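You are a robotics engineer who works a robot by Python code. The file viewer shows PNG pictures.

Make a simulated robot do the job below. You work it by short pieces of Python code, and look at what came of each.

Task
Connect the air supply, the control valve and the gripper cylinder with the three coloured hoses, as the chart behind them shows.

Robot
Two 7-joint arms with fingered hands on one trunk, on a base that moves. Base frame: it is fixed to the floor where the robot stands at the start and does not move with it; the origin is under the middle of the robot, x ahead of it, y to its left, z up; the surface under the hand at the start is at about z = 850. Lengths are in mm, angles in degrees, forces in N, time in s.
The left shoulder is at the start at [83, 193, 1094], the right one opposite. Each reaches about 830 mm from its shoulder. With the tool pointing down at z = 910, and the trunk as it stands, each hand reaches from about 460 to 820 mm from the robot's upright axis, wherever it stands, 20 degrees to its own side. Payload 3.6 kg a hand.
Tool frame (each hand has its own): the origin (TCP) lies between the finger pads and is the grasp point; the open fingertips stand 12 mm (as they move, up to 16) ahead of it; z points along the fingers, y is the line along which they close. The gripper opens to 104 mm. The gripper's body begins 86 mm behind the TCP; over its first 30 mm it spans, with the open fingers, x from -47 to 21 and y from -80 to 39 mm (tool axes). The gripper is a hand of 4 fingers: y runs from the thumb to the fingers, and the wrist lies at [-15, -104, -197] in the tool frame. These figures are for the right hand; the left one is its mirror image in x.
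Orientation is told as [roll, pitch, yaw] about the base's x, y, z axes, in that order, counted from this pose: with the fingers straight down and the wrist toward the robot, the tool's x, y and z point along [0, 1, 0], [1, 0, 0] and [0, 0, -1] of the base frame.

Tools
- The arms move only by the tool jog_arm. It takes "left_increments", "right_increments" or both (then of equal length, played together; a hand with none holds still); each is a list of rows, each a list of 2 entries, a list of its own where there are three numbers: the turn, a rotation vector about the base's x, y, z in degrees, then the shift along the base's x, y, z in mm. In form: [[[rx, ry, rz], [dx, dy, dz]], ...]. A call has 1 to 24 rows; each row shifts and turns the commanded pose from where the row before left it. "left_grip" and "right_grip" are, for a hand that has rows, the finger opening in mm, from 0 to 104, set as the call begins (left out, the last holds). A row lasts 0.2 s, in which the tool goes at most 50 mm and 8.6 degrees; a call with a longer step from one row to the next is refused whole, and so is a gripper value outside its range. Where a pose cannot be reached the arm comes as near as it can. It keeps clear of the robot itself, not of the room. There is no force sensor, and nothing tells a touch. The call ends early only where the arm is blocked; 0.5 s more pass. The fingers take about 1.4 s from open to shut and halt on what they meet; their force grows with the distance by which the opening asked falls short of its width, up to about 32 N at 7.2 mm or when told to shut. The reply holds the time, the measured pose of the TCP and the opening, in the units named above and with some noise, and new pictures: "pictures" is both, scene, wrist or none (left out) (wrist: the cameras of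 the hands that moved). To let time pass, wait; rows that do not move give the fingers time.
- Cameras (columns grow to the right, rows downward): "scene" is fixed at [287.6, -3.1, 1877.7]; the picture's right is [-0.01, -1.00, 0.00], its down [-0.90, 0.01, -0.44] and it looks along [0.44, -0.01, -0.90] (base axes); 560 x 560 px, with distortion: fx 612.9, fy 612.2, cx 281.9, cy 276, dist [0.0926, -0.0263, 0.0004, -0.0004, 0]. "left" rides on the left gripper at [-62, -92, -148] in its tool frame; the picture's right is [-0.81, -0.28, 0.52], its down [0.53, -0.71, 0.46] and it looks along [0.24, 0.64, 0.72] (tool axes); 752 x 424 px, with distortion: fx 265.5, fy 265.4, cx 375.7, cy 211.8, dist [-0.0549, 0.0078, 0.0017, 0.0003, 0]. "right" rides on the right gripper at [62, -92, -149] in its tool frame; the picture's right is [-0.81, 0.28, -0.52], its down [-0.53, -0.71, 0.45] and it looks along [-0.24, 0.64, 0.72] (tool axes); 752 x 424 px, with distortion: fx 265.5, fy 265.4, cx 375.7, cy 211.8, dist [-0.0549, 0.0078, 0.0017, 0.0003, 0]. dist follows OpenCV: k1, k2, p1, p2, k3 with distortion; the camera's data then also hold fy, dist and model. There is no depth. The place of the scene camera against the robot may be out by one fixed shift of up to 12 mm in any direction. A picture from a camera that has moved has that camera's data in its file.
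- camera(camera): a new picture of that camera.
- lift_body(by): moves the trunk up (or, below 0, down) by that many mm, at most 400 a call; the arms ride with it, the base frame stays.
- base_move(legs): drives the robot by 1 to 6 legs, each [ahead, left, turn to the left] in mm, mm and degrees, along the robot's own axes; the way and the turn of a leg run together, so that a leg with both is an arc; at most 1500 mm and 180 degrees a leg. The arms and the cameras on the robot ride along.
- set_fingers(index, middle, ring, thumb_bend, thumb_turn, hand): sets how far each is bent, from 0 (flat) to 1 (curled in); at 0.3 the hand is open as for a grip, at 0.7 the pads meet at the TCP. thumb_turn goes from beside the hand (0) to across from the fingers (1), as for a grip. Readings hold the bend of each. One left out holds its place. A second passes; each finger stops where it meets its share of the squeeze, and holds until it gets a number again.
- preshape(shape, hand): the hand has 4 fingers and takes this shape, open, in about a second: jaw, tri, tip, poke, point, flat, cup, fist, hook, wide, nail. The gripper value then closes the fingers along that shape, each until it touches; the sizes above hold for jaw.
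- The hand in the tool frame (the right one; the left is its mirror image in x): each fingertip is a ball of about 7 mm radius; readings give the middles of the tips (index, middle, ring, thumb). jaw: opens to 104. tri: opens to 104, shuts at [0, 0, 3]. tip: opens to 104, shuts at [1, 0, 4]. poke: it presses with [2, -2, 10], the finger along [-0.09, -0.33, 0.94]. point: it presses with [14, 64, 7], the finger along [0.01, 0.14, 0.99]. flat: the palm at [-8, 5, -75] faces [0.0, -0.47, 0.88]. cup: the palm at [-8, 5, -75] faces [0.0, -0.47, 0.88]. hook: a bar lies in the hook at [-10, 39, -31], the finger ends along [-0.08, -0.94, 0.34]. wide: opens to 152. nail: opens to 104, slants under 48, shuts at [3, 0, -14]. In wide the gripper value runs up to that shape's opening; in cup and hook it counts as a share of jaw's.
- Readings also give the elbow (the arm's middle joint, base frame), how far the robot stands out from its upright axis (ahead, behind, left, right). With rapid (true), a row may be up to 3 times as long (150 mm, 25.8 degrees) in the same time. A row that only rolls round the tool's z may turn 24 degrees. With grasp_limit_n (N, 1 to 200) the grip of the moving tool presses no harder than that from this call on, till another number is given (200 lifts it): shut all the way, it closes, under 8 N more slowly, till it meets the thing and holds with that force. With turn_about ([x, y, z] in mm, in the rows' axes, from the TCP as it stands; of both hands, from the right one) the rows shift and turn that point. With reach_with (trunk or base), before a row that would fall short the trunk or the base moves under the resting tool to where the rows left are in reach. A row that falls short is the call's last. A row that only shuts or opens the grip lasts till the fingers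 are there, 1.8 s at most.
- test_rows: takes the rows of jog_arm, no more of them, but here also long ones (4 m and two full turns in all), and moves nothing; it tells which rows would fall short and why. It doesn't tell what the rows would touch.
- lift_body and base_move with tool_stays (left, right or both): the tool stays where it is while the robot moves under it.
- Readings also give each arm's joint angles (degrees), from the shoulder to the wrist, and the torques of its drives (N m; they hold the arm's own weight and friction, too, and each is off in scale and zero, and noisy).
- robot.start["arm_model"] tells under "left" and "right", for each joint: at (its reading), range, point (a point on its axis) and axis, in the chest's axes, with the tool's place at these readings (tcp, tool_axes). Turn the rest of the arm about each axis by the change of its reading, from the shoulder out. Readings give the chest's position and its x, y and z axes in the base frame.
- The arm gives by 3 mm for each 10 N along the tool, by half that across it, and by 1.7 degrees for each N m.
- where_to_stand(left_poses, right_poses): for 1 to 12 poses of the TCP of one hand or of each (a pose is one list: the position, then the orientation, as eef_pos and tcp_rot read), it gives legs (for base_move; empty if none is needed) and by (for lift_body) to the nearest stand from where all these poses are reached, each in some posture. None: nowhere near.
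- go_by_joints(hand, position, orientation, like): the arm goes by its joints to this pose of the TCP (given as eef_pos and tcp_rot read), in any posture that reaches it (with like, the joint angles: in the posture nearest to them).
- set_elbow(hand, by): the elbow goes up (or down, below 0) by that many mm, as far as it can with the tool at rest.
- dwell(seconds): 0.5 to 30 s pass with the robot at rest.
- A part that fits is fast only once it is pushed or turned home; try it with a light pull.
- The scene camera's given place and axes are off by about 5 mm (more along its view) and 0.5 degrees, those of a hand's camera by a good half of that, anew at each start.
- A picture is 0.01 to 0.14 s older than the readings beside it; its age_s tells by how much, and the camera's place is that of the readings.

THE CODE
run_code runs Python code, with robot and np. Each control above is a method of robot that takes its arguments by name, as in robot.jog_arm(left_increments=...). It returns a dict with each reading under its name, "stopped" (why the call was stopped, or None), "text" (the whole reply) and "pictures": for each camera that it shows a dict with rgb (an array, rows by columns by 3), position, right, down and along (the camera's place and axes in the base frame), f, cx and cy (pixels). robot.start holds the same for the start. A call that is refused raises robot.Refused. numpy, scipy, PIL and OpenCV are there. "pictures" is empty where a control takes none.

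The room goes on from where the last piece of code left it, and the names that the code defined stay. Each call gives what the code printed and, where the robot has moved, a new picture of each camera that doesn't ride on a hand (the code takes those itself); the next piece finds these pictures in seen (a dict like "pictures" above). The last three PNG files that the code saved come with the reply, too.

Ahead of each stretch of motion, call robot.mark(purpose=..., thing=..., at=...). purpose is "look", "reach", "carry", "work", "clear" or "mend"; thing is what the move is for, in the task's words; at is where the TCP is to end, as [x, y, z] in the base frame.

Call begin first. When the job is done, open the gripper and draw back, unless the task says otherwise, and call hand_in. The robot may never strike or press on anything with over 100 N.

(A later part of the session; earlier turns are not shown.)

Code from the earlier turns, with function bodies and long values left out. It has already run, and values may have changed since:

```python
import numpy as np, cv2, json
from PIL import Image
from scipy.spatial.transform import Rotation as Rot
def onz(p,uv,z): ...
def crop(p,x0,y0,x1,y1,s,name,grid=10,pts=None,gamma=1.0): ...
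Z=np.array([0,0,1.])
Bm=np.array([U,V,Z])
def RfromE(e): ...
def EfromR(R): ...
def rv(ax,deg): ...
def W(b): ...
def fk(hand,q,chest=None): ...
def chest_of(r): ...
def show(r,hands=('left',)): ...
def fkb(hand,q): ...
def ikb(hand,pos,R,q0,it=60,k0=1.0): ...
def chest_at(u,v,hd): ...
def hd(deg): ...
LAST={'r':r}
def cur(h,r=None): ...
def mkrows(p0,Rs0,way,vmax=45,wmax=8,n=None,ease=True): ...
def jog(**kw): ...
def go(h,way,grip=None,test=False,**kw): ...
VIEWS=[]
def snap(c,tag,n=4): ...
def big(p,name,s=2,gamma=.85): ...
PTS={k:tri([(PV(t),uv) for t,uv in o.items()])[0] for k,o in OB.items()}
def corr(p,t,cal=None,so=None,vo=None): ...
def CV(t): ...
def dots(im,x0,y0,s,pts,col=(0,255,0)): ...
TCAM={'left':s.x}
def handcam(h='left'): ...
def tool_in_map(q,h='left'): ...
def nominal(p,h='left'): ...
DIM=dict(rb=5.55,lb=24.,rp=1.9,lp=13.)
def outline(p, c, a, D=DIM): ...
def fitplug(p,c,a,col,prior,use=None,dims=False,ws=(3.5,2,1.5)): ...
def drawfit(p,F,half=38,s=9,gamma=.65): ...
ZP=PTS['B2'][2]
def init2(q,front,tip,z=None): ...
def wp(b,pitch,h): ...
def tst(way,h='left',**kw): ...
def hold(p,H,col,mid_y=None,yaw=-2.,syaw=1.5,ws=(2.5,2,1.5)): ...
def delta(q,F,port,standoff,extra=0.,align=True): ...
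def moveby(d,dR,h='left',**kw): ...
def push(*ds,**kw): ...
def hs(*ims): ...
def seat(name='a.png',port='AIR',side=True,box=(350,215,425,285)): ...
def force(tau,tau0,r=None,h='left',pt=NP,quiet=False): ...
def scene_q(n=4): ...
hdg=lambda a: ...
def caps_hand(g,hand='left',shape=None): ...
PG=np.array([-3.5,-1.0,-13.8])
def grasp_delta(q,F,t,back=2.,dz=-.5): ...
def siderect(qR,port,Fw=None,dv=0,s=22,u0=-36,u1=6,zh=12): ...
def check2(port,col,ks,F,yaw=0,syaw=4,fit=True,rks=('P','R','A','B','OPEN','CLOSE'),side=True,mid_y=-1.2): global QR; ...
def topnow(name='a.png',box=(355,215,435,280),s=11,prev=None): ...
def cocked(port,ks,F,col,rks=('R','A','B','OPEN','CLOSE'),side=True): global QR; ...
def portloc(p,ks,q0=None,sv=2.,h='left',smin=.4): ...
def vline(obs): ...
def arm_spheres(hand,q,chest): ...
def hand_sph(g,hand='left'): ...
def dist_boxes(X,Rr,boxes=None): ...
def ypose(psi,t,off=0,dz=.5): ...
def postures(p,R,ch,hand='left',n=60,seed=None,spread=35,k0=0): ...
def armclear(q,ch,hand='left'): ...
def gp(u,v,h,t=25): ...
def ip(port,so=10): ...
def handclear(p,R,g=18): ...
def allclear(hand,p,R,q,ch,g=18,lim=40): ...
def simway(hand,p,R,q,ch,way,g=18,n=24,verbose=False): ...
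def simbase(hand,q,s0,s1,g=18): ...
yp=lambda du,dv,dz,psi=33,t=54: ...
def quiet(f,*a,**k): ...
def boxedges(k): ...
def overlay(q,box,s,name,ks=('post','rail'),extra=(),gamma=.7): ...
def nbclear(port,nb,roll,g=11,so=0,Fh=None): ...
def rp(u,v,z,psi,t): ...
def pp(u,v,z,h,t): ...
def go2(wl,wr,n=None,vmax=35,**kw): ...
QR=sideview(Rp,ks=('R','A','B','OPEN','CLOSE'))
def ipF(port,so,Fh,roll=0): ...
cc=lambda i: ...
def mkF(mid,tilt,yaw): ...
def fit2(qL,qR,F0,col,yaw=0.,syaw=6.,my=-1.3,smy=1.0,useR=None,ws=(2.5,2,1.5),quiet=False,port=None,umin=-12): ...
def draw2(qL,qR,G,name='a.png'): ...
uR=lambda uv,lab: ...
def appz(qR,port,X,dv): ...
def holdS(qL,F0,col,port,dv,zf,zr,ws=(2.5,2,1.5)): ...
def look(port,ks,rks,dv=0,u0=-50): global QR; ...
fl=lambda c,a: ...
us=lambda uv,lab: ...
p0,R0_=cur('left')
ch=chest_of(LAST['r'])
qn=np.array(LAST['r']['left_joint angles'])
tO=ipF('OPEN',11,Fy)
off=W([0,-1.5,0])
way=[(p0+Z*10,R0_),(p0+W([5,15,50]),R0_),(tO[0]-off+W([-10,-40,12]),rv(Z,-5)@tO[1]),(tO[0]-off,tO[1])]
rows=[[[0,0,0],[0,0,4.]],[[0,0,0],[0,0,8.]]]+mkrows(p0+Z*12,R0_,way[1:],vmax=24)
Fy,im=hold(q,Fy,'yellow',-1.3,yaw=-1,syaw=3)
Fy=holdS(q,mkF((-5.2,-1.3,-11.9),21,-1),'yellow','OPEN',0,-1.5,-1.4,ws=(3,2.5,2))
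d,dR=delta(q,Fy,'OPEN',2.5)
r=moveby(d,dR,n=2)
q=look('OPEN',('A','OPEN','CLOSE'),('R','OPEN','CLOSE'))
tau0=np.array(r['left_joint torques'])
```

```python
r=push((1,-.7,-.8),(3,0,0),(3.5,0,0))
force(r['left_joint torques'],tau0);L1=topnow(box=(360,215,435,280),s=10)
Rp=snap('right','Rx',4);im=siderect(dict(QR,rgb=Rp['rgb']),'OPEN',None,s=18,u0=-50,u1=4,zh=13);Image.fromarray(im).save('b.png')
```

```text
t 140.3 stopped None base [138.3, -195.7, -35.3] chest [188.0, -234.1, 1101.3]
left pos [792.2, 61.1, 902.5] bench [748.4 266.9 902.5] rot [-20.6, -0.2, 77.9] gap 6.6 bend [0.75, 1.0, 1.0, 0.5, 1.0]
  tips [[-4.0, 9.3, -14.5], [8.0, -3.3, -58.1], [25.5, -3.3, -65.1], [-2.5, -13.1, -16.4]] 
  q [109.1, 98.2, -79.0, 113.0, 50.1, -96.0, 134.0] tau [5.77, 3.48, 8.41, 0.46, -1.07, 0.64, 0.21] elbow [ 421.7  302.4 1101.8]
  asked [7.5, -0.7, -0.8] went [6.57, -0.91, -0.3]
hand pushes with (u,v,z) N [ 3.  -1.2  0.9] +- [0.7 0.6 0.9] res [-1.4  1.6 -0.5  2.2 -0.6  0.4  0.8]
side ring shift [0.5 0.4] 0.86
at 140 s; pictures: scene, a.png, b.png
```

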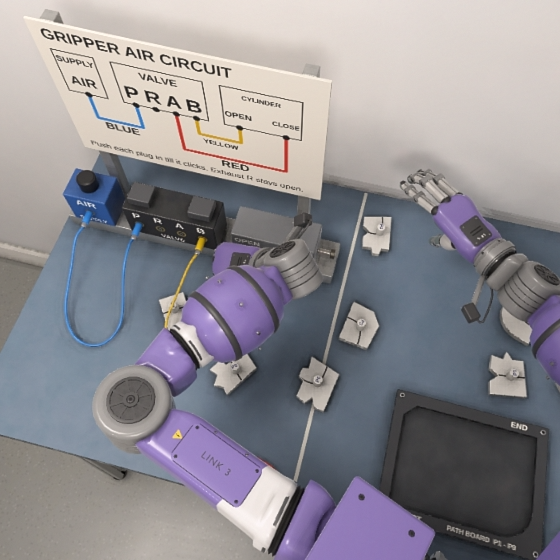

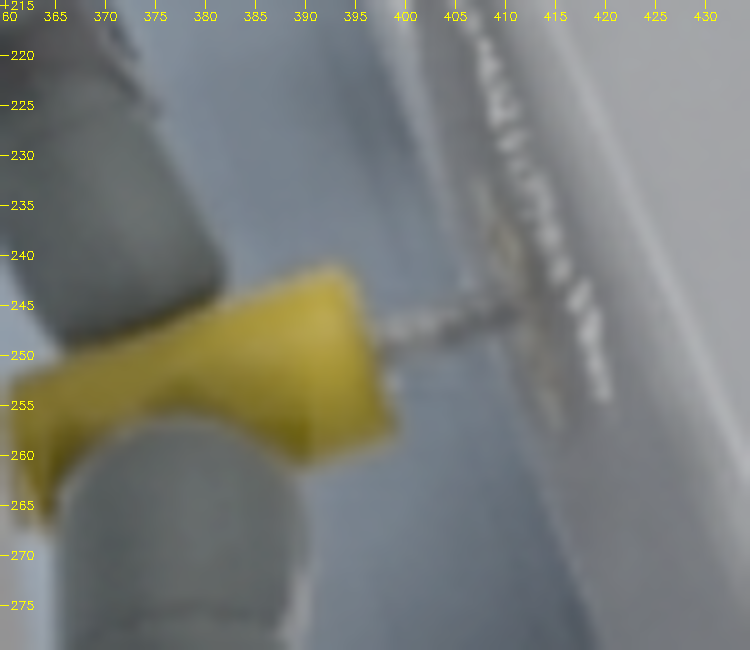

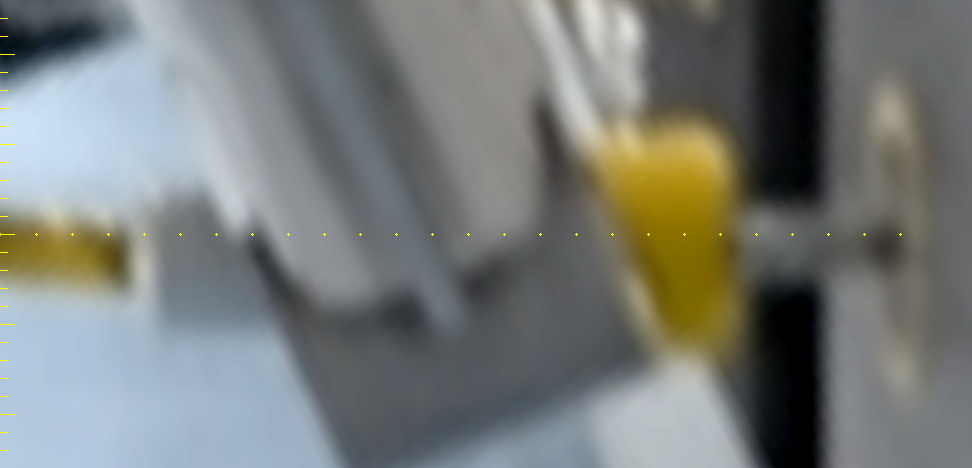

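```python
r=push((1.5,0,0),(4,-.5,.1),(5,-.9,.2),(5,-.9,.2),(4,-.7,.2),left_grip=0,grasp_limit_n=40)
force(r['left_joint torques'],tau0);L2=topnow(box=(350,215,425,280),s=10)
Rp=snap('right','Rx',4);im=siderect(dict(QR,rgb=Rp['rgb']),'OPEN',None,s=18,u0=-50,u1=4,zh=13);Image.fromarray(im).save('b.png')
```

```text
t 141.7 stopped None base [138.2, -195.6, -35.3] chest [188.5, -234.3, 1100.4]
left pos [803.5, 58.1, 902.8] bench [760.1 267.  902.8] rot [-20.3, -0.2, 78.3] gap 4.1 bend [0.75, 1.0, 1.0, 0.5, 1.0]
  tips [[-3.8, 9.0, -13.1], [8.0, -3.3, -58.1], [25.5, -3.3, -65.1], [-0.9, -11.1, -15.8]] 
  q [108.8, 95.5, -78.3, 109.6, 49.8, -96.5, 133.0] tau [9.3, -0.73, 11.42, -0.05, -2.57, 3.37, 0.53] elbow [ 435.7  291.3 1096.8]
  asked [19.5, -3.0, 0.7] went [11.69, 0.07, 0.3]
hand pushes with (u,v,z) N [18.4 -1.9  2. ] +- [0.7 0.6 0.9] res [-0.2  1.2 -0.7  1.5 -0.3  0.3  0.8]
side ring shift [0. 0.] 0.38
at 142 s; pictures: scene, a.png, b.png
```

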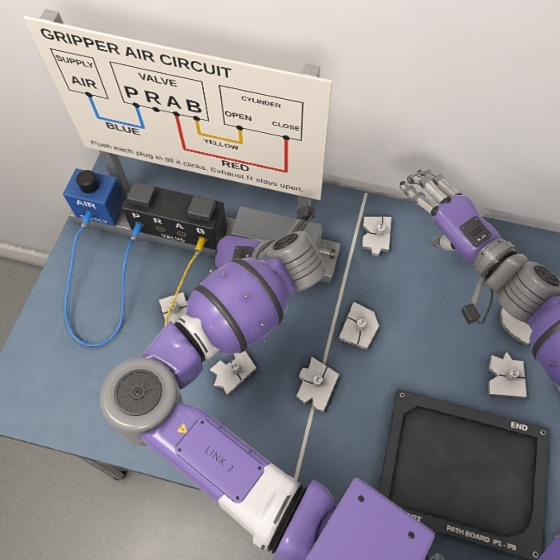

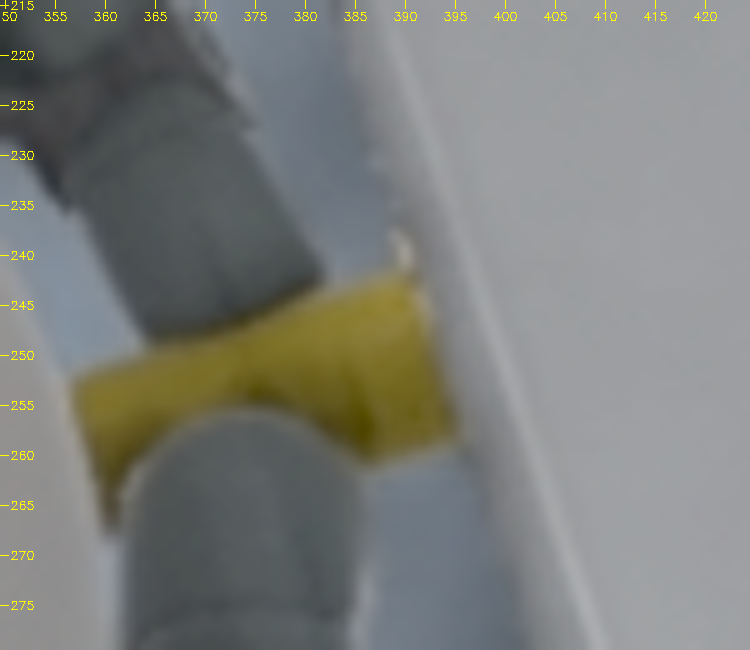

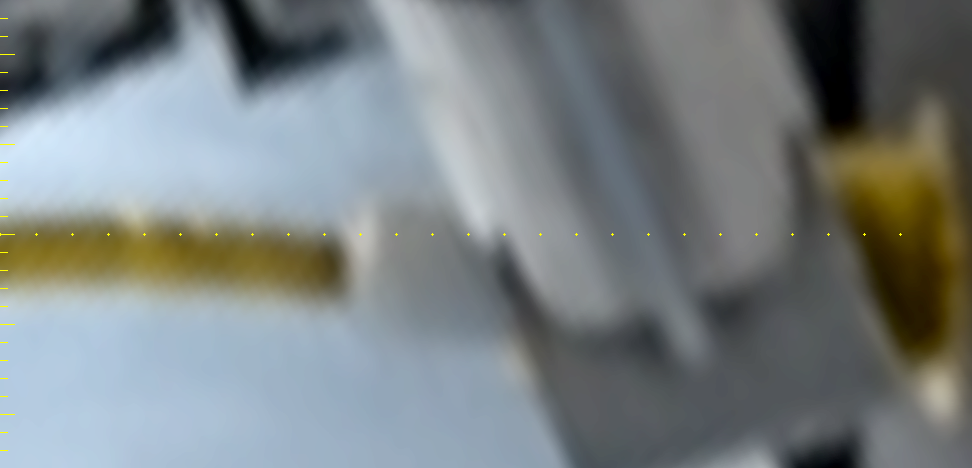

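```python
r=push((-5,2,-.4),(-5,1.5,-.3),(-3.5,.7,-.2))
force(r['left_joint torques'],tau0);L4=topnow(box=(350,215,425,280),s=10)
```

```text
t 142.7 stopped None base [138.5, -195.8, -35.4] chest [189.7, -234.4, 1101.1]
left pos [802.2, 56.6, 903.0] bench [759.2 265.2 903. ] rot [-20.5, 0.0, 77.6] gap 2.7 bend [0.75, 1.0, 1.0, 0.5, 1.0]
  tips [[-3.3, 7.2, -12.5], [8.0, -3.3, -58.1], [25.5, -3.3, -65.1], [-0.9, -11.0, -14.3]] 
  q [108.4, 97.0, -78.1, 111.2, 49.9, -95.6, 133.2] tau [4.31, 6.46, 6.25, -0.59, -0.11, -1.56, -0.06] elbow [ 426.2  296.2 1099.7]
  asked [-13.5, 4.2, -0.9] went [-0.86, -1.79, 0.2]
hand pushes with (u,v,z) N [-8.1  1.1  0.2] +- [0.7 0.6 0.9] res [-0.1  0.3  0.   0.1 -0.1  0.1 -0.5]
at 143 s; pictures: scene, a.png
```

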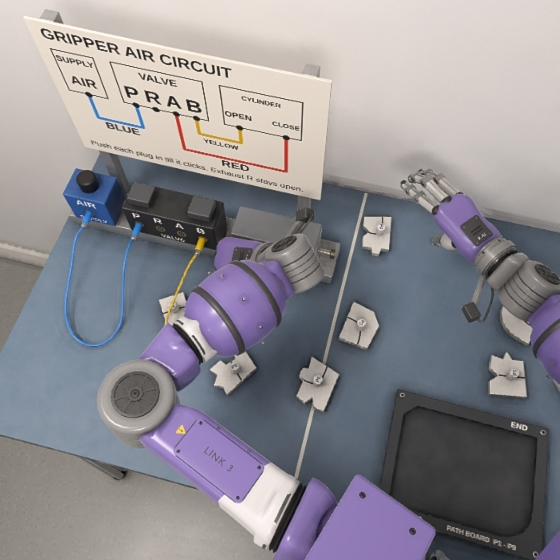

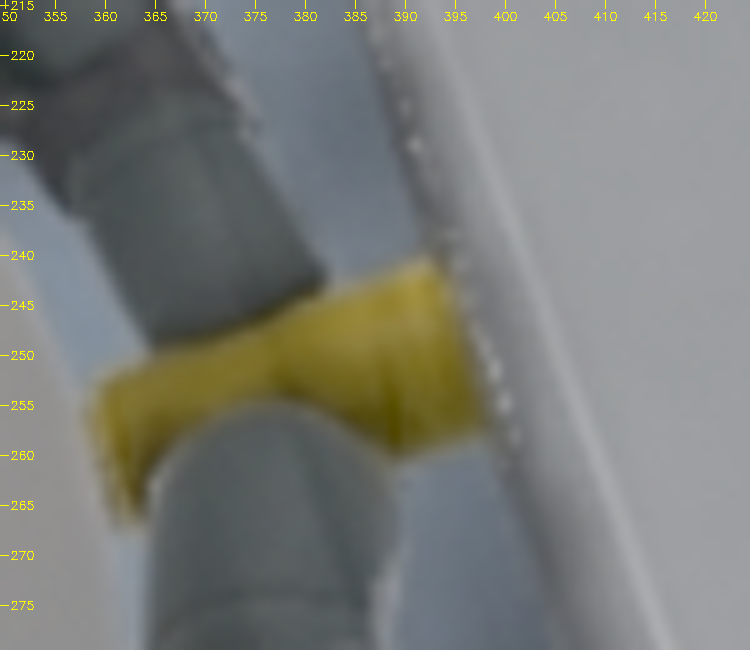

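```python
S=scene_q(4)
Fn=mkF((-5,-1.2,-11.3),21,0)
RS=[v for v in VIEWS if v.get('cam')=='scene']
S0_=corr([v for v in RS if 100<v['r']['time']<103][0],'S') if False else CV('S0')
fl=lambda c,a:[(c[2]-ZP)/.3,a[2]/.02]
for k in('Rd1','Rd2'):
    G=fitplug(S0_,PTS[k]+12*hd(80),hd(80),'red',fl,ws=(2.5,1.5,1.2));globals()['G'+k]=G;print(k,Bm@(G['c']-12*G['a']),hdg(G['a']))
m1=Bm@(GRd1['c']-12*GRd1['a']);m2=Bm@(GRd2['c']-12*GRd2['a'])
tg={'g1':gp(m1[0],m1[1],hdg(GRd1['a']),22),'g2':gp(m2[0],m2[1],hdg(GRd2['a']),22),'CLOSE':ipF('CLOSE',0,Fn),'A':ipF('A',0,Fn,-22),'mid':wp([600,300,1000],15,40)}
def evalst(stands,tg,q0,hand='left',k0=1.):
    pos=[];Rs=[]
    for s in stands:
        cp,cR=chest_at(*s[:3]);cp=cp+Z*s[3]
        for k,(p,R) in tg.items():pos.append(cR.T@(p-cp));Rs.append(cR.T@R)
    q0=np.array(q0,float);q0=np.tile(q0,(len(stands),1)) if q0.ndim==2 else np.tile(q0,(len(pos),1))
    q,e,m,pts=ikb(hand,np.array(pos),np.array(Rs),q0,it=90,k0=k0)
    return np.where(e>2,-e,m).reshape(len(stands),-1),q.reshape(len(stands),-1,7)
stands=[(u,v,h,z) for u in(80,110,140,170,200) for v in(-180,-140,-100,-60) for h in(-20,-10,0,10,20) for z in(0,100) if np.hypot(u-413,v+391)>=325]
seeds=[[100,60,-70,70,-100,95,25]]*2+[[105,95,-80,105,-130,85,-50]]*2+[[100,70,-70,90,-110,90,-10]]
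m,qs=evalst(stands,tg,seeds)
o=np.argsort(-m.min(1))
for i in [i for i in o if stands[i][3]==0][:8]+list(o[:8]):print(stands[i],np.round(m[i]).tolist(),np.round(qs[i,0]).tolist(),np.round(qs[i,2]).tolist())
```

```text
Rd1 [482.5 375.6 857.4] 78.05152035363098
Rd2 [444.2 382.8 858.6] 77.70320708591115
(110, -180, -20, 0) [20.0, 25.0, 16.0, 43.0, 15.0] [70.0, 111.0, -70.0, 99.0, -96.0, 95.0, 8.0] [112.0, 83.0, -80.0, 104.0, -132.0, 99.0, -46.0]
(140, -180, -20, 0) [24.0, 26.0, 14.0, 44.0, 18.0] [71.0, 116.0, -74.0, 104.0, -96.0, 91.0, 9.0] [108.0, 87.0, -77.0, 111.0, -131.0, 101.0, -43.0]
(110, -140, -20, 0) [18.0, 23.0, 12.0, 41.0, 18.0] [67.0, 111.0, -66.0, 106.0, -94.0, 97.0, 15.0] [117.0, 78.0, -86.0, 106.0, -131.0, 103.0, -40.0]
(110, -60, 20, 0) [12.0, 11.0, 20.0, 36.0, 11.0] [139.0, 31.0, -128.0, 90.0, -80.0, 103.0, 27.0] [127.0, 1.0, -100.0, 62.0, -122.0, 95.0, -42.0]
(110, -100, 20, 0) [11.0, 11.0, 22.0, 30.0, 11.0] [138.0, 35.0, -127.0, 87.0, -84.0, 104.0, 21.0] [126.0, 6.0, -99.0, 64.0, -124.0, 93.0, -45.0]
(140, -60, 20, 0) [12.0, 11.0, 19.0, 33.0, 10.0] [140.0, 36.0, -128.0, 98.0, -81.0, 103.0, 31.0] [130.0, 6.0, -103.0, 74.0, -118.0, 96.0, -35.0]
(140, -100, 20, 0) [11.0, 10.0, 20.0, 36.0, 10.0] [139.0, 40.0, -128.0, 95.0, -85.0, 104.0, 25.0] [129.0, 11.0, -102.0, 76.0, -121.0, 95.0, -38.0]
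(140, -140, -20, 0) [22.0, 26.0, 9.0, 43.0, 17.0] [68.0, 115.0, -70.0, 111.0, -94.0, 93.0, 17.0] [115.0, 82.0, -83.0, 113.0, -130.0, 106.0, -38.0]
(140, -180, -20, 100) [33.0, 39.0, 26.0, 53.0, 16.0] [72.0, 103.0, -87.0, 97.0, -101.0, 82.0, 15.0] [101.0, 84.0, -87.0, 107.0, -137.0, 89.0, -32.0]
(110, -180, -20, 0) [20.0, 25.0, 16.0, 43.0, 15.0] [70.0, 111.0, -70.0, 99.0, -96.0, 95.0, 8.0] [112.0, 83.0, -80.0, 104.0, -132.0, 99.0, -46.0]
(140, -180, -20, 0) [24.0, 26.0, 14.0, 44.0, 18.0] [71.0, 116.0, -74.0, 104.0, -96.0, 91.0, 9.0] [108.0, 87.0, -77.0, 111.0, -131.0, 101.0, -43.0]
(110, -60, 20, 100) [15.0, 15.0, 22.0, 38.0, 14.0] [122.0, 30.0, -122.0, 82.0, -91.0, 100.0, 28.0] [116.0, -1.0, -102.0, 57.0, -130.0, 88.0, -39.0]
(110, -100, 20, 100) [15.0, 15.0, 27.0, 22.0, 14.0] [120.0, 33.0, -120.0, 78.0, -95.0, 100.0, 22.0] [116.0, 4.0, -102.0, 59.0, -131.0, 86.0, -41.0]
(140, -60, 20, 100) [15.0, 15.0, 24.0, 44.0, 14.0] [122.0, 34.0, -122.0, 91.0, -92.0, 100.0, 32.0] [118.0, 4.0, -104.0, 70.0, -129.0, 91.0, -32.0]
(140, -100, 20, 100) [15.0, 14.0, 25.0, 46.0, 14.0] [121.0, 38.0, -121.0, 87.0, -96.0, 100.0, 26.0] [117.0, 10.0, -103.0, 71.0, -130.0, 90.0, -35.0]
(170, -60, 20, 100) [15.0, 14.0, 21.0, 42.0, 13.0] [123.0, 39.0, -123.0, 98.0, -94.0, 100.0, 36.0] [120.0, 8.0, -107.0, 80.0, -127.0, 94.0, -26.0]
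at 143 s; pictures: none, as the robot has not moved
```

```python
ch=chest_of(LAST['r']);qn=np.array(LAST['r']['left_joint angles'])
for nm,mm in(('g1',m1),('g2',m2)):
  for h in(78,68,58,52):
    p,R=gp(mm[0],mm[1],h,22)
    for lab,seed in(('nat',[90,115,-70,115,80,-90,160]),('flip',[70,115,-70,110,-96,92,10])):
        if lab=='flip' and h!=78:continue
        qs,ms=postures(p,R,ch,n=80,seed=seed,spread=18);k=(np.sign(qs[:,5])==np.sign(seed[5]));qs,ms=qs[k],ms[k]
        q1,e1,m1_,_=ikb('left',(ch[1].T@(p-ch[0]))[None],(ch[1].T@R)[None],np.array([seed],float),it=90)
        if len(ms):i=np.argmax(ms);print(nm,h,lab,'best %.0f'%ms[i],np.round(qs[i]).tolist(),'elbow',np.round(Bm@fk('left',qs[i],ch)[2][3]).tolist(),'| relaxed %.0f'%m1_[0],np.round(q1[0]).tolist())
        else:print(nm,h,lab,'none')
for roll in(0,-15):
    for lab,seed in(('nat',qn),('flip',[108,87,-77,111,-131,101,-43])):
        p,R=ipF('CLOSE',5,Fn,roll);q1,e1,m1_,_=ikb('left',(ch[1].T@(p-ch[0]))[None],(ch[1].T@R)[None],np.array([seed],float),it=90);print('CLOSE',roll,lab,np.round(m1_),np.round(e1),np.round(q1[0]).tolist())
```

```text
g1 78 nat best 0 [-7.0, 147.0, -61.0, 116.0, 135.0, -30.0, 172.0] elbow [553.0, 121.0, 1269.0] | relaxed 0 [133.0, 124.0, -108.0, 117.0, 61.0, -115.0, 172.0]
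g1 78 flip best 25 [74.0, 122.0, -80.0, 116.0, -97.0, 90.0, 15.0] elbow [339.0, 292.0, 1199.0] | relaxed 24 [63.0, 123.0, -75.0, 116.0, -93.0, 83.0, 15.0]
g1 68 nat none
g1 58 nat best 0 [120.0, 129.0, -103.0, 126.0, 55.0, -108.0, 172.0] elbow [250.0, 303.0, 1095.0] | relaxed 1 [121.0, 130.0, -104.0, 126.0, 54.0, -109.0, 171.0]
g1 52 nat best 5 [119.0, 132.0, -103.0, 129.0, 51.0, -105.0, 167.0] elbow [237.0, 299.0, 1098.0] | relaxed 5 [118.0, 132.0, -103.0, 129.0, 52.0, -104.0, 167.0]
g2 78 nat none
g2 78 flip best 20 [87.0, 127.0, -90.0, 121.0, -103.0, 93.0, 13.0] elbow [293.0, 294.0, 1189.0] | relaxed 19 [65.0, 128.0, -82.0, 121.0, -96.0, 79.0, 15.0]
g2 68 nat none
g2 58 nat best 5 [127.0, 139.0, -106.0, 130.0, 48.0, -110.0, 164.0] elbow [202.0, 286.0, 1069.0] | relaxed 3 [119.0, 137.0, -104.0, 130.0, 52.0, -105.0, 169.0]
g2 52 nat best 7 [120.0, 140.0, -105.0, 132.0, 48.0, -103.0, 163.0] elbow [194.0, 283.0, 1097.0] | relaxed 7 [115.0, 139.0, -104.0, 132.0, 50.0, -100.0, 165.0]
CLOSE 0 nat [9.] [0.] [107.0, 91.0, -75.0, 123.0, 51.0, -106.0, 145.0]
CLOSE 0 flip [9.] [0.] [106.0, 91.0, -75.0, 123.0, -129.0, 106.0, -35.0]
CLOSE -15 nat [22.] [0.] [107.0, 97.0, -73.0, 120.0, 64.0, -93.0, 142.0]
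CLOSE -15 flip [22.] [0.] [104.0, 97.0, -71.0, 120.0, -116.0, 93.0, -38.0]
at 143 s; pictures: none, as the robot has not moved
```

```python
def ik1(p,R,seed,hand='left',ch_=None,it=90,k0=1.):
    c_=ch_ or chest_of(LAST['r']);q1,e1,m1_,_=ikb(hand,(c_[1].T@(p-c_[0]))[None],(c_[1].T@R)[None],np.array([seed],float),it=it,k0=k0);return q1[0],e1[0],m1_[0]
g1=gp(m1[0],m1[1],78,22);hov=(g1[0]+W([0,-8,55]),g1[1]);qe,e,mm=ik1(*hov,[74,122,-80,116,-97,90,15],k0=.3);print(np.round(qe),e,mm)
def jpath(qa,qb,n=12,verbose=True):
    pa=fk('left',qa,ch)[0];pb=fk('left',qb,ch)[0];dev=0;mn={};zmin=1e9
    for s in np.linspace(0,1,n):
        q_=qa*(1-s)+qb*s;p,R,pts,_=fk('left',q_,ch);t=np.clip((p-pa)@(pb-pa)/((pb-pa)@(pb-pa)),0,1);dev=max(dev,np.linalg.norm(p-pa-t*(pb-pa)))
        c=allclear('left',p,R,q_,ch,22,lim=150)
        for k,v in c.items():mn[k]=min(mn.get(k,1e9),round(v))
        if verbose:print('  ',np.round(Bm@p).tolist(),'wrist',np.round(Bm@pts[5]).tolist(),'cam',np.round(Bm@(p+R@TCAM['left'])).tolist())
    print('dev %.0f'%dev,mn)
p0,R0_=cur('left')
for pos,e_ in[([700,290,985],(-25,-20,70)),([715,300,1000],(-25,-35,65)),([690,310,990],(-15,-30,75))]:
    way=[(p0+W([-5,0,24]),R0_),(p0+W([-25,8,52]),R0_),(W(pos),RfromE(e_))]
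    p,R,qa=simway('left',p0,R0_,qn,ch,way,g=22,n=8);jpath(qa,qe,verbose=pos[0]==715)
```

```text
[ 71. 129. -70. 119. -91.  93.  11.] 3.1170096086327495e-13 18.291693816228815
margin 13 q [92.0, 113.0, -63.0, 131.0, 38.0, -97.0, 131.0] {'cyl': 8, 'valve': 20}
dev 168 {'chart': 25, 'cyl': 26, 'valve': 55, 'rail': 74, 'rod': 47, 'table': -7, 'post': 30, 'piece': 131}
margin 11 q [88.0, 112.0, -66.0, 133.0, 21.0, -98.0, 128.0] {'cyl': 14, 'valve': 24}
   [715.0, 300.0, 1000.0] wrist [588.0, 135.0, 1081.0] cam [677.0, 138.0, 1079.0]
   [759.0, 274.0, 1012.0] wrist [588.0, 146.0, 1078.0] cam [673.0, 121.0, 1068.0]
   [789.0, 239.0, 1020.0] wrist [588.0, 157.0, 1075.0] cam [660.0, 111.0, 1051.0]
   [801.0, 201.0, 1017.0] wrist [587.0, 169.0, 1072.0] cam [640.0, 112.0, 1028.0]
   [797.0, 166.0, 1000.0] wrist [586.0, 180.0, 1070.0] cam [617.0, 128.0, 1005.0]
   [778.0, 142.0, 970.0] wrist [584.0, 192.0, 1069.0] cam [596.0, 158.0, 987.0]
   [745.0, 137.0, 932.0] wrist [582.0, 204.0, 1068.0] cam [579.0, 198.0, 979.0]
   [702.0, 152.0, 892.0] wrist [579.0, 215.0, 1068.0] cam [568.0, 240.0, 983.0]
   [650.0, 190.0, 861.0] wrist [576.0, 227.0, 1069.0] cam [564.0, 278.0, 997.0]
   [593.0, 244.0, 847.0] wrist [573.0, 238.0, 1070.0] cam [564.0, 309.0, 1017.0]
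   [536.0, 307.0, 859.0] wrist [569.0, 249.0, 1072.0] cam [568.0, 332.0, 1038.0]
   [481.0, 368.0, 898.0] wrist [565.0, 260.0, 1075.0] cam [570.0, 347.0, 1058.0]
dev 183 {'chart': 25, 'cyl': 11, 'valve': 63, 'rail': 57, 'rod': 44, 'table': -13, 'post': 30, 'piece': 123}
margin 3 q [73.0, 108.0, -48.0, 126.0, 37.0, -112.0, 129.0] {'cyl': 11, 'valve': 22}
dev 198 {'post': 8, 'chart': 0, 'cyl': 0, 'valve': 42, 'rail': 52, 'table': -9, 'rod': 29, 'piece': 116, 'knob': 141}
at 143 s; pictures: none, as the robot has not moved
```

```python
Ph,Rh=hand_sph(22)
def jeval(qa,qb,n=13):
    Q=np.linspace(qa,qb,n);p,R,pts,_=fkb('left',Q);p=p@ch[1].T+ch[0];R=ch[1]@R;X=(np.einsum('nij,kj->nki',R,Ph)+p[:,None])@Bm.T
    d=dist_boxes(X,Rh);c=min(v.min() for v in d.values());zc=(X[...,2]-Rh).min()-915
    rh=np.linalg.norm(X-Bm@(cur('right')[0]+cur('right')[1]@TCAM['right']),axis=-1).min()-30
    t=np.clip((p-p[0])@(p[-1]-p[0])/((p[-1]-p[0])@(p[-1]-p[0])),0,1);dev=np.linalg.norm(p-p[0]-t[:,None]*(p[-1]-p[0]),axis=1).max()
    return c,zc,dev,np.linalg.norm(np.diff(p,axis=0),axis=1).sum(),min(p[0,2],p[-1,2])-p[:,2].min(),rh
N=1500;rng=np.random.default_rng(1)
PA=np.c_[rng.uniform(640,760,N),rng.uniform(200,360,N),rng.uniform(980,1120,N)];EA=np.c_[rng.uniform(-70,-10,N),rng.uniform(-55,0,N),rng.uniform(20,80,N)]
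RA=np.array([RfromE(e) for e in EA]);qa,ea,ma,_=ikb('left',(PA@Bm-ch[0])@ch[1],ch[1].T@RA,np.tile(qn,(N,1)),it=60,k0=.4)
ok=(ea<1)&(ma>8)&(qa[:,5]<-25);print(ok.sum())
ends=[]
for dz in(110,140,170):
    for du in(0,30):
        p,R=g1[0]+W([du,-15,dz]),g1[1];qb,e,mm=ik1(p,R,qe,k0=.3);ends.append((p,R,qb,mm));print(dz,du,np.round(qb),round(mm))
res=[]
for i in np.nonzero(ok)[0]:
    for j,(p,R,qb,mm) in enumerate(ends):
        c,zc,dev,L,sink,rh=jeval(qa[i],qb)
        if c>45 and zc>15 and dev<190 and sink<45 and mm>8:res.append((L+np.linalg.norm(W(PA[i])-p0)+np.linalg.norm(p-g1[0])+1.5*np.degrees(Rot.from_matrix(RA[i]@R0_.T).magnitude()),i,j,c,zc,dev,sink,rh))
res.sort()
for x in res[:8]:print(np.round(x).tolist(),np.round(PA[x[1]]),np.round(EA[x[1]]),np.round(qa[x[1]]))
```

```text
612
110 0 [ 68. 135. -62. 120. -84.  97.   7.] 12
110 30 [ 63. 131. -57. 115. -83.  98.   7.] 16
140 0 [ 68. 138. -59. 119. -82. 100.   4.] 9
140 30 [ 62. 135. -54. 114. -80. 100.   4.] 12
170 0 [ 68. 141. -55. 117. -80. 103.   0.] 6
170 30 [ 62. 137. -51. 112. -78. 102.   1.] 10
[743.0, 425.0, 5.0, 64.0, 26.0, 100.0, 37.0, 248.0] [702. 303. 986.] [-62.  -3.  50.] [121. 138. -96. 125.  30. -26. 133.]
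[779.0, 1099.0, 5.0, 52.0, 15.0, 91.0, 39.0, 199.0] [722. 265. 981.] [-42. -15.  50.] [112. 127. -86. 134.  26. -56. 128.]
[788.0, 781.0, 5.0, 70.0, 19.0, 112.0, 36.0, 268.0] [682. 356. 984.] [-11. -37.  23.] [108. 138. -90. 126.   7. -35. 105.]
[810.0, 1479.0, 5.0, 61.0, 23.0, 126.0, 42.0, 253.0] [707. 358. 991.] [-35. -27.  47.] [112. 133. -88. 123.  19. -43. 118.]
[853.0, 826.0, 5.0, 52.0, 25.0, 131.0, 40.0, 222.0] [721. 329. 992.] [-46.  -7.  67.] [114. 125. -82. 126.  35. -64. 133.]
[860.0, 829.0, 3.0, 74.0, 19.0, 107.0, 44.0, 207.0] [ 701.  275. 1016.] [-46.  -3.  43.] [118. 134. -79. 126.  62. -44. 100.]
[861.0, 44.0, 5.0, 58.0, 34.0, 95.0, 44.0, 201.0] [ 741.  251. 1001.] [-35. -13.  26.] [111. 127. -77. 121.  60. -37.  85.]
[863.0, 656.0, 5.0, 82.0, 31.0, 131.0, 25.0, 233.0] [668. 333. 983.] [-19. -23.  34.] [109. 138. -82. 129.  37. -46.  93.]
at 143 s; pictures: none, as the robot has not moved
```

```python
robot.mark(purpose='clear',thing='yellow hose plug in port OPEN',at=[float(x) for x in W([702,302,992])])
r=push((0,0,0),left_grip=22);print(r['left_finger_gap'])
p0,R0_=cur('left');qn=np.array(r['left_joint angles']);ch=chest_of(r)
way=[(p0+W([-4,0,24]),R0_),(p0+W([-25,8,50]),R0_),(W([702,302,992]),RfromE((-56,-6,50)))]
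p,R,qa=simway('left',p0,R0_,qn,ch,way,g=22,n=8);print(tst(way,vmax=28),np.round(jeval(qa,ends[5][2])))
if r['left_finger_gap']>17:
    r=go('left',way,vmax=28,grasp_limit_n=5);qa=np.array(r['left_joint angles']);ch=chest_of(r);print(np.round(jeval(qa,ends[5][2])));jpath(qa,ends[5][2])
    Rp=snap('right','Rx',6);crop(Rp,50,30,160,150,8,'a.png',10,gamma=.65)
```

```text
t 144.2 stopped None base [138.3, -195.7, -35.3] chest [190.3, -233.5, 1100.6]
left pos [800.6, 60.7, 902.5] bench [756.6 268.7 902.5] rot [-20.5, -0.1, 77.8] gap 23.4 bend [0.72, 0.93, 0.95, 0.5, 1.0]
  tips [[-2.3, 19.2, -14.0], [7.5, -4.4, -48.2], [25.0, -7.2, -55.9], [-3.2, -19.9, -14.9]] 
  q [108.4, 97.4, -78.2, 111.5, 50.0, -95.7, 133.4] tau [5.79, 4.19, 7.74, -0.09, -0.77, 0.01, 0.08] elbow [ 424.7  296.8 1098.3]
  asked [0, 0, 0] went [-2.62, 3.54, -0.5]
23.4
margin 10 q [121.0, 137.0, -92.0, 127.0, 35.0, -34.0, 124.0] {'cyl': 19, 'valve': 28}
(9, 'every row is in reach') [ 66.  28. 102. 417.  39. 234.]
t 146.4 stopped None base [138.3, -195.7, -35.3] chest [190.1, -234.7, 1097.4]
left pos [754.9, 105.7, 992.0] bench [700.7 300.2 992. ] rot [-55.7, -6.2, 50.0] gap 22.6 bend [0.72, 0.93, 0.95, 0.5, 1.0]
  tips [[-3.2, 19.0, -14.4], [8.2, -3.9, -47.4], [25.0, -7.2, -55.9], [-1.6, -18.8, -15.6]] 
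  q [125.1, 137.5, -92.0, 127.3, 38.7, -36.6, 118.4] tau [-2.66, 0.23, 7.47, 0.71, -0.63, 0.55, 0.1] elbow [ 207.3  291.7 1080.9]
[ 67.  27. 100. 432.  39. 232.]
   [701.0, 301.0, 992.0] wrist [497.0, 268.0, 1079.0] cam [575.0, 243.0, 1114.0]
   [711.0, 291.0, 1025.0] wrist [498.0, 275.0, 1090.0] cam [565.0, 222.0, 1114.0]
   [716.0, 270.0, 1045.0] wrist [500.0, 281.0, 1102.0] cam [552.0, 208.0, 1102.0]
   [715.0, 245.0, 1050.0] wrist [504.0, 284.0, 1115.0] cam [538.0, 208.0, 1084.0]
   [706.0, 223.0, 1040.0] wrist [510.0, 286.0, 1127.0] cam [524.0, 221.0, 1067.0]
   [689.0, 209.0, 1019.0] wrist [518.0, 286.0, 1139.0] cam [514.0, 247.0, 1059.0]
   [665.0, 208.0, 993.0] wrist [527.0, 285.0, 1150.0] cam [511.0, 278.0, 1063.0]
   [635.0, 221.0, 969.0] wrist [538.0, 282.0, 1161.0] cam [516.0, 308.0, 1079.0]
   [601.0, 248.0, 954.0] wrist [551.0, 277.0, 1170.0] cam [530.0, 330.0, 1102.0]
   [567.0, 284.0, 954.0] wrist [565.0, 270.0, 1177.0] cam [550.0, 343.0, 1128.0]
   [536.0, 324.0, 972.0] wrist [580.0, 262.0, 1183.0] cam [575.0, 346.0, 1151.0]
   [511.0, 361.0, 1009.0] wrist [596.0, 253.0, 1186.0] cam [600.0, 340.0, 1169.0]
dev 99 {'chart': 111, 'cyl': 82, 'valve': 67, 'rail': 135, 'table': 92, 'post': 124, 'rod': 144}
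at 146 s; pictures: scene, a.png
```

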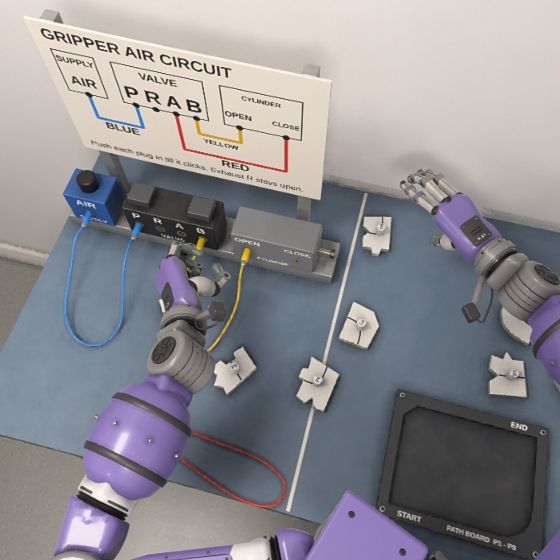

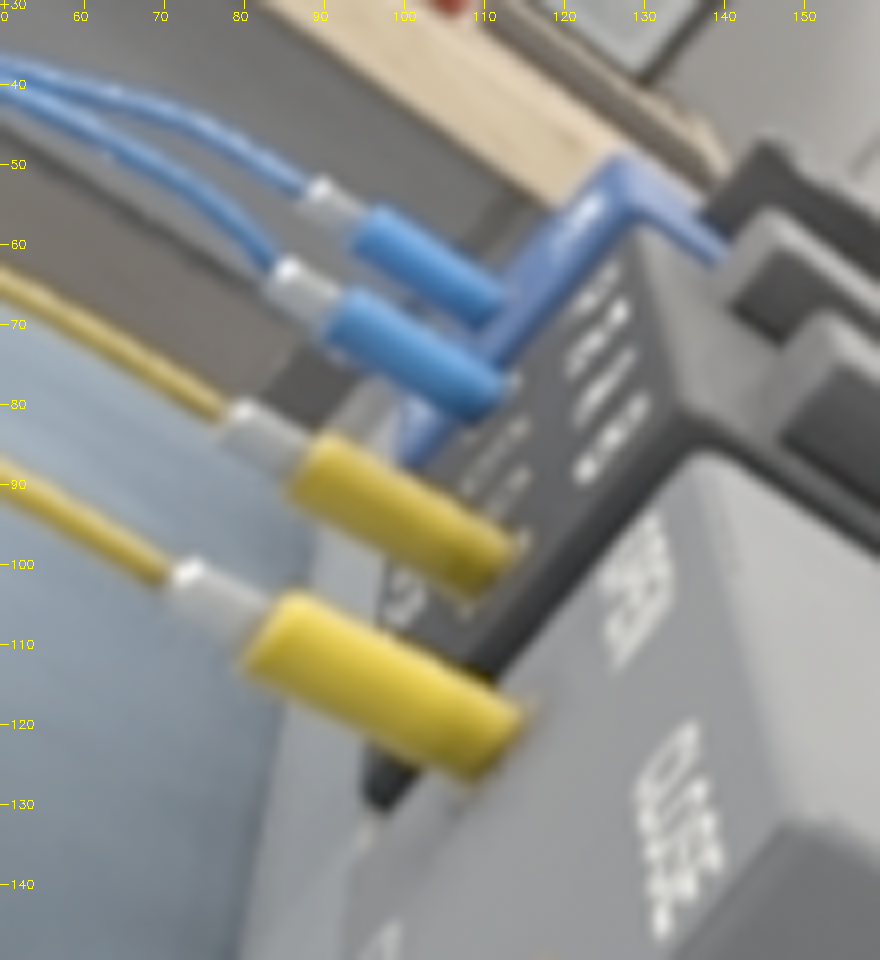

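```python
pb,Rb,qb,_=ends[5]
robot.mark(purpose='reach',thing='red hose plug',at=[float(x) for x in g1[0]])
r=robot.go_by_joints(hand='left',position=[float(x) for x in pb],orientation=[float(x) for x in EfromR(Rb)],like=[float(x) for x in qb]);LAST['r']=r;show(r);print(r['text'][:300])
Lp=snap('left','Lr1',4);big(Lp,'a.png',gamma=.8)
```

```text
t 149.8 stopped None base [138.3, -195.7, -35.3] chest [190.6, -235.0, 1100.7]
left pos [588.4, 214.2, 1013.7] bench [ 511.5  361.2 1013.7] rot [-21.8, 0.0, 152.5] gap 22.6 bend [0.72, 0.93, 0.95, 0.5, 1.0]
  tips [[-3.2, 19.0, -14.4], [8.2, -3.9, -47.4], [25.0, -7.2, -55.9], [-1.6, -18.8, -15.6]] 
  q [61.4, 137.9, -50.7, 112.1, -77.4, 102.0, -0.1] tau [0.32, 12.68, 5.51, -3.17, -0.46, 0.76, 0.07] elbow [ 323.9  243.2 1288. ]
time: 149.8
left_eef_pos: [588.4, 214.2, 1013.7]
left_tcp_rot: [-21.8, 0.0, 152.5]
left_finger_gap: 22.6
left_shape: nail
left_bend: [0.72, 0.93, 0.95, 0.5, 1.0]
left_fingertips: [[-3.2, 19.0, -14.4], [8.2, -3.9, -47.4], [25.0, -7.2, -55.9], [-1.6, -18.8, -15.6]]
left_joint angles: [61.4, 137.9, -50
at 150 s; pictures: scene, a.png
```

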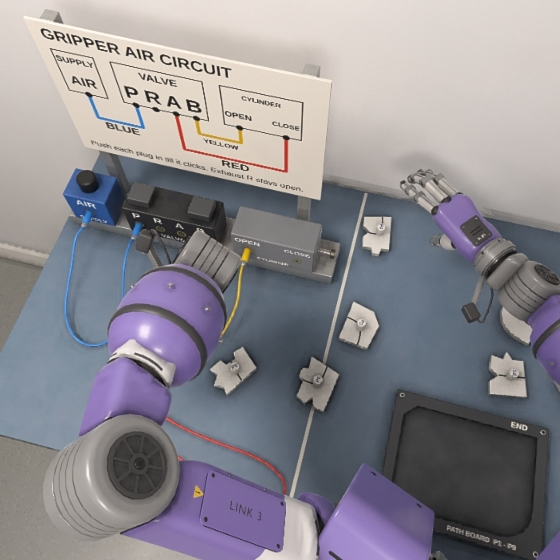

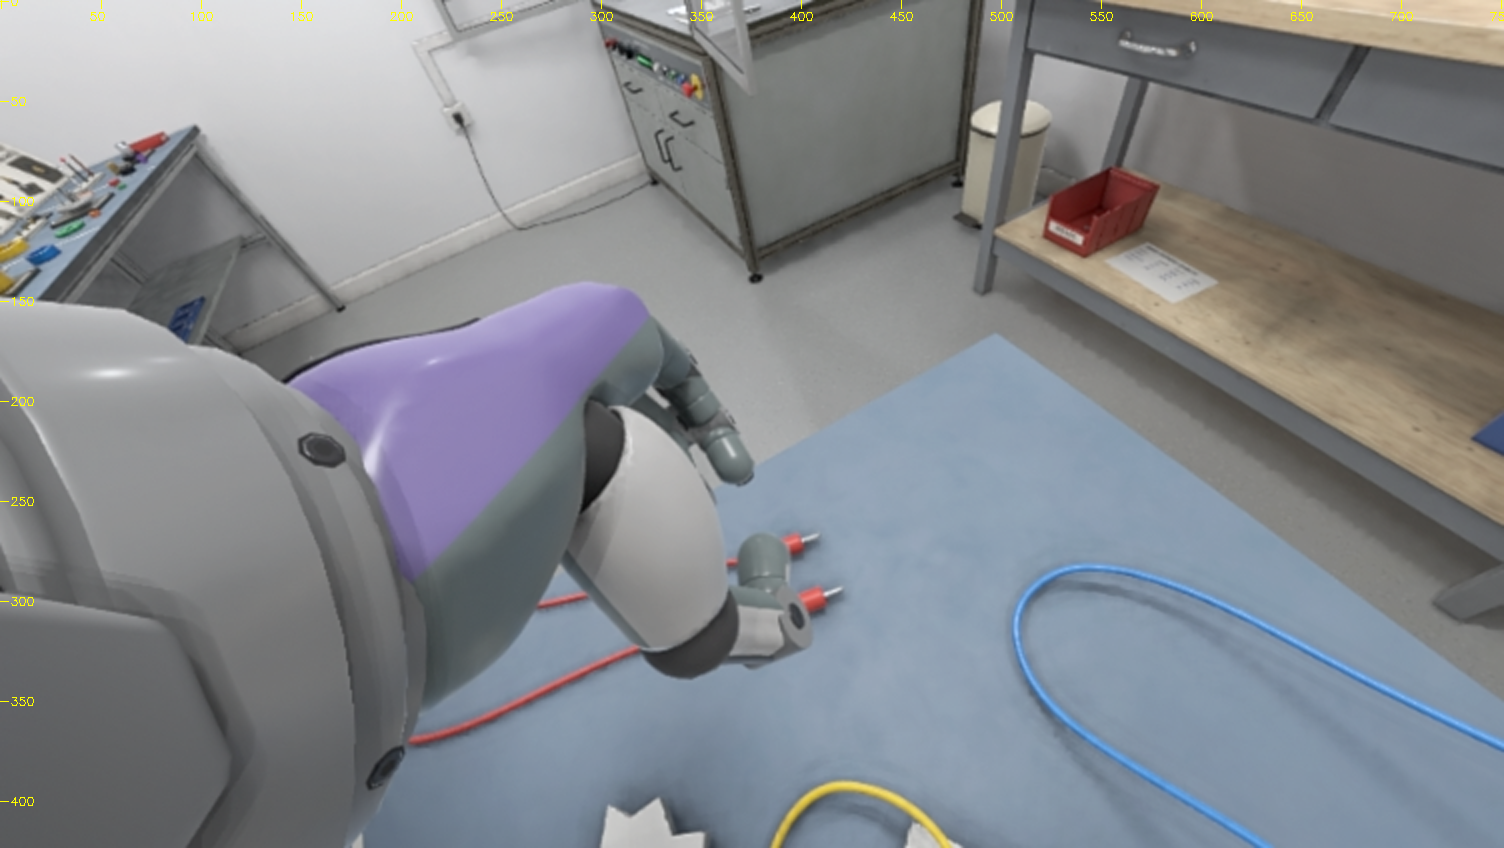

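```python
q=nominal(Lp)
for G,px in((GRd1,(421.3,294.3)),(GRd2,(409.5,267.5))):print(Bm@(onz(q,px,ZP)-G['tip']))
p0,R0_=cur('left');ch=chest_of(LAST['r']);qn=np.array(LAST['r']['left_joint angles'])
g1=gp(m1[0]+1.5,m1[1],86,22);way=[(g1[0]+W([3,-2,60]),g1[1]),(g1[0]+Z*17,g1[1])]
simway('left',p0,R0_,qn,ch,way+[g1],n=6);print(tst(way+[g1]))
r=go('left',way,grip=17,vmax=35)
Lp=snap('left','Lr2',4);q=nominal(Lp)
im=crop(Lp,320,180,450,310,8,None,gamma=.7)
for G in(GRd1,GRd2):dots(im,320,180,8,outline(q,G['c'],G['a'],DIM)[0])
Image.fromarray(im).save('a.png');big(Lp,'b.png',s=1)
```

```text
[ 2.3  0.3 -0.1]
[2.4 0.8 1.3]
margin 11 q [56.0, 123.0, -70.0, 112.0, -85.0, 82.0, 18.0] {'table': 0}
(5, 'every row is in reach')
t 151.3 stopped None base [138.3, -195.7, -35.3] chest [188.9, -231.7, 1100.6]
left pos [564.4, 236.1, 857.7] bench [482.6 376.  857.7] rot [-22.3, 0.0, 160.7] gap 17.0 bend [0.73, 0.93, 0.95, 0.5, 1.0]
  tips [[-3.0, 16.1, -13.4], [8.8, -3.3, -47.2], [25.0, -7.2, -55.9], [-3.4, -15.8, -15.0]] 
  q [59.2, 123.6, -70.0, 112.2, -85.5, 85.5, 17.1] tau [1.28, 14.33, 4.98, -1.67, -0.32, 0.76, 0.07] elbow [ 367.6  276.8 1229.6]
at 151 s; pictures: scene, a.png, b.png
```

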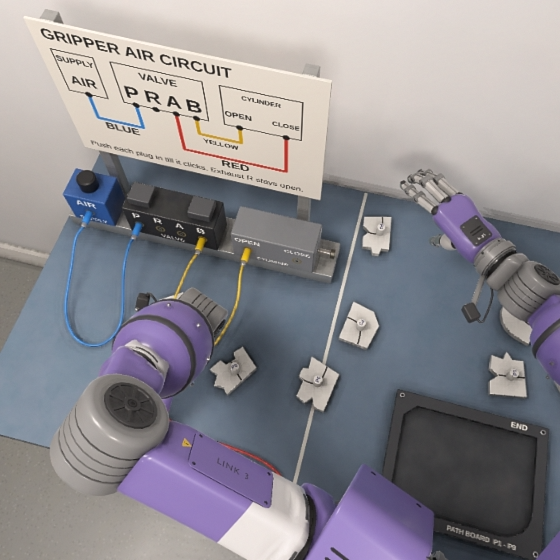

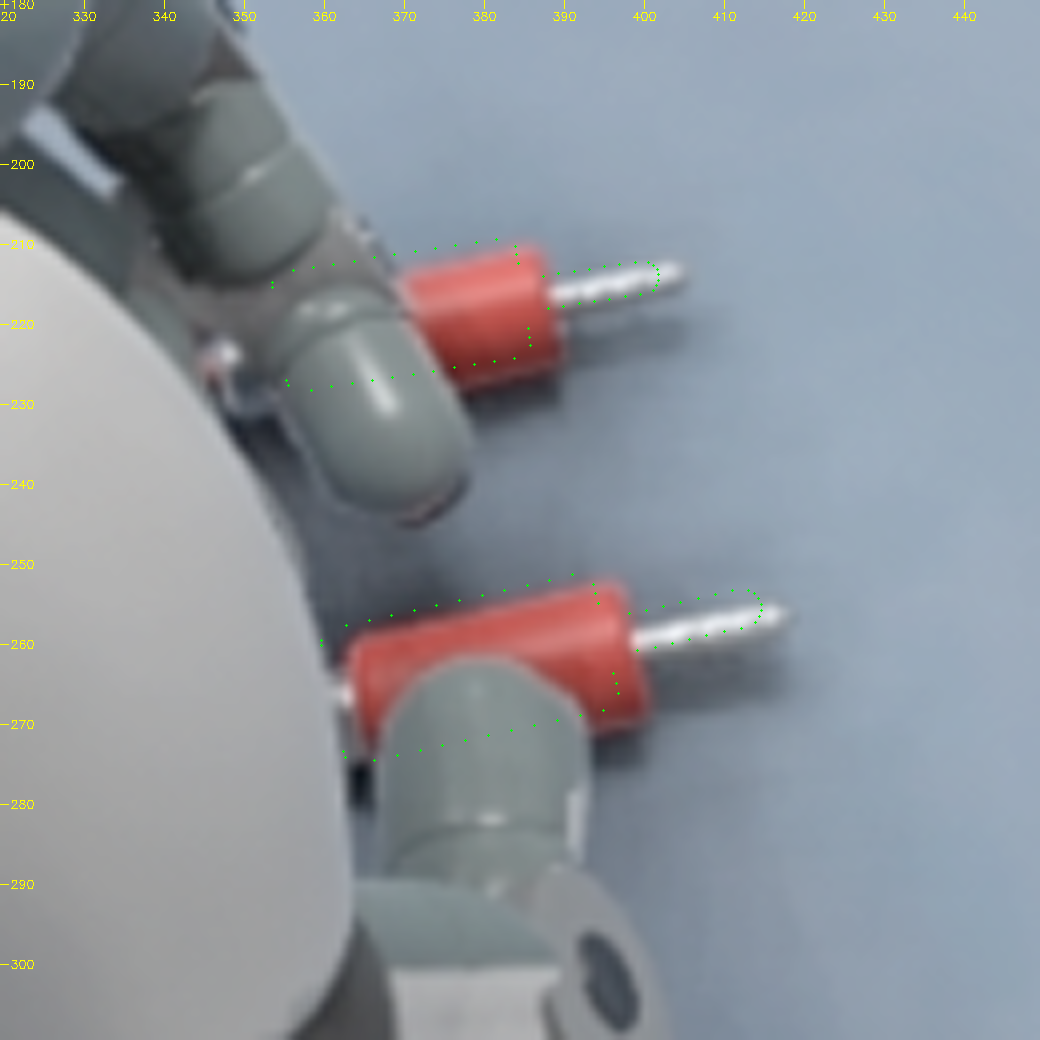

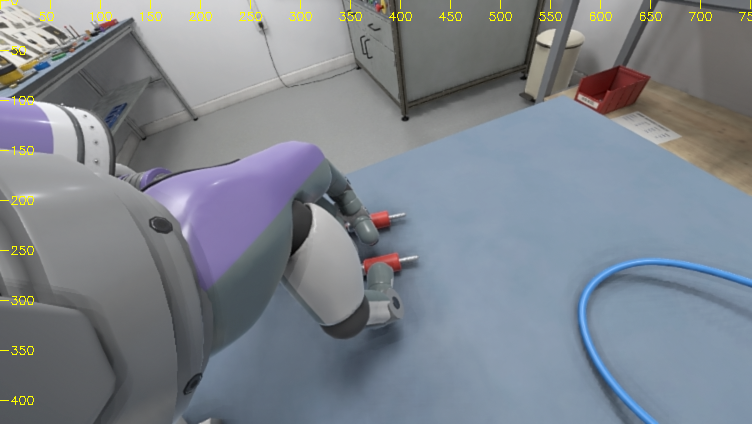

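```python
us=lambda uv,lab:(((uv[:,0]-380)**2+(uv[:,1]-276)**2>16.5**2)&(uv[:,0]>361))*1.
c,a_=init2(q,(398,260),(417.5,255.8))
for zz in(None,ZP,ZP+2):
    G=fitplug(q,c,a_,'red',lambda c,a:([(c[2]-zz)/2]*400 if zz else [])+[a[2]/.02],use=us);print(zz,Bm@(G['c']-12*G['a']),hdg(G['a']),G['rms'],G['n'])
    d,dR=grasp_delta(q,G,22,back=2.5);print('   delta',Bm@d,Rot.from_matrix(dR).as_rotvec(degrees=True))
    if zz==ZP:G1=G
c,a_=init2(q,(387.5,217),(405,213));G2=fitplug(q,c,a_,'red',lambda c,a:[(c[2]-ZP)/2]*400+[a[2]/.02],use=lambda uv,lab:(uv[:,0]>376)*1.);print(Bm@(G2['c']-12*G2['a']),hdg(G2['a']))
print('spacing',(G2['c']-G1['c'])@np.cross(Z,G1['a']),'along',(G2['c']-G1['c'])@G1['a'])
Image.fromarray(hs(drawfit(q,G1,36,10),drawfit(q,G2,36,10))).save('a.png');a,b=tool_in_map(q);print(Bm@a,Bm@(a+b@PG))
```

```text
None [483.7 377.3 856.1] 82.34059804522458 0.12009661955412324 32
   delta [ -2.   -3.5 -16.2] [-7.9  3.  -3.7]
857.4705081182059 [484.6 377.6 857.5] 77.65716806251706 0.10310972379849351 29
   delta [ -0.9  -1.3 -15.1] [-0.5  0.1 -8.4]
859.4705081182059 [486.9 376.5 861.7] 84.11769250077265 0.11452580599456688 30
   delta [  1.2  -4.9 -10.6] [-10.    3.6  -1.9]
[447.5 384.4 858.8] 83.03045309438633
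spacing 38.77723187775342 along -1.3554413259571618
[484.4 378.4 858. ] [485.3 376.4 872.1]
at 151 s; pictures: a.png
```

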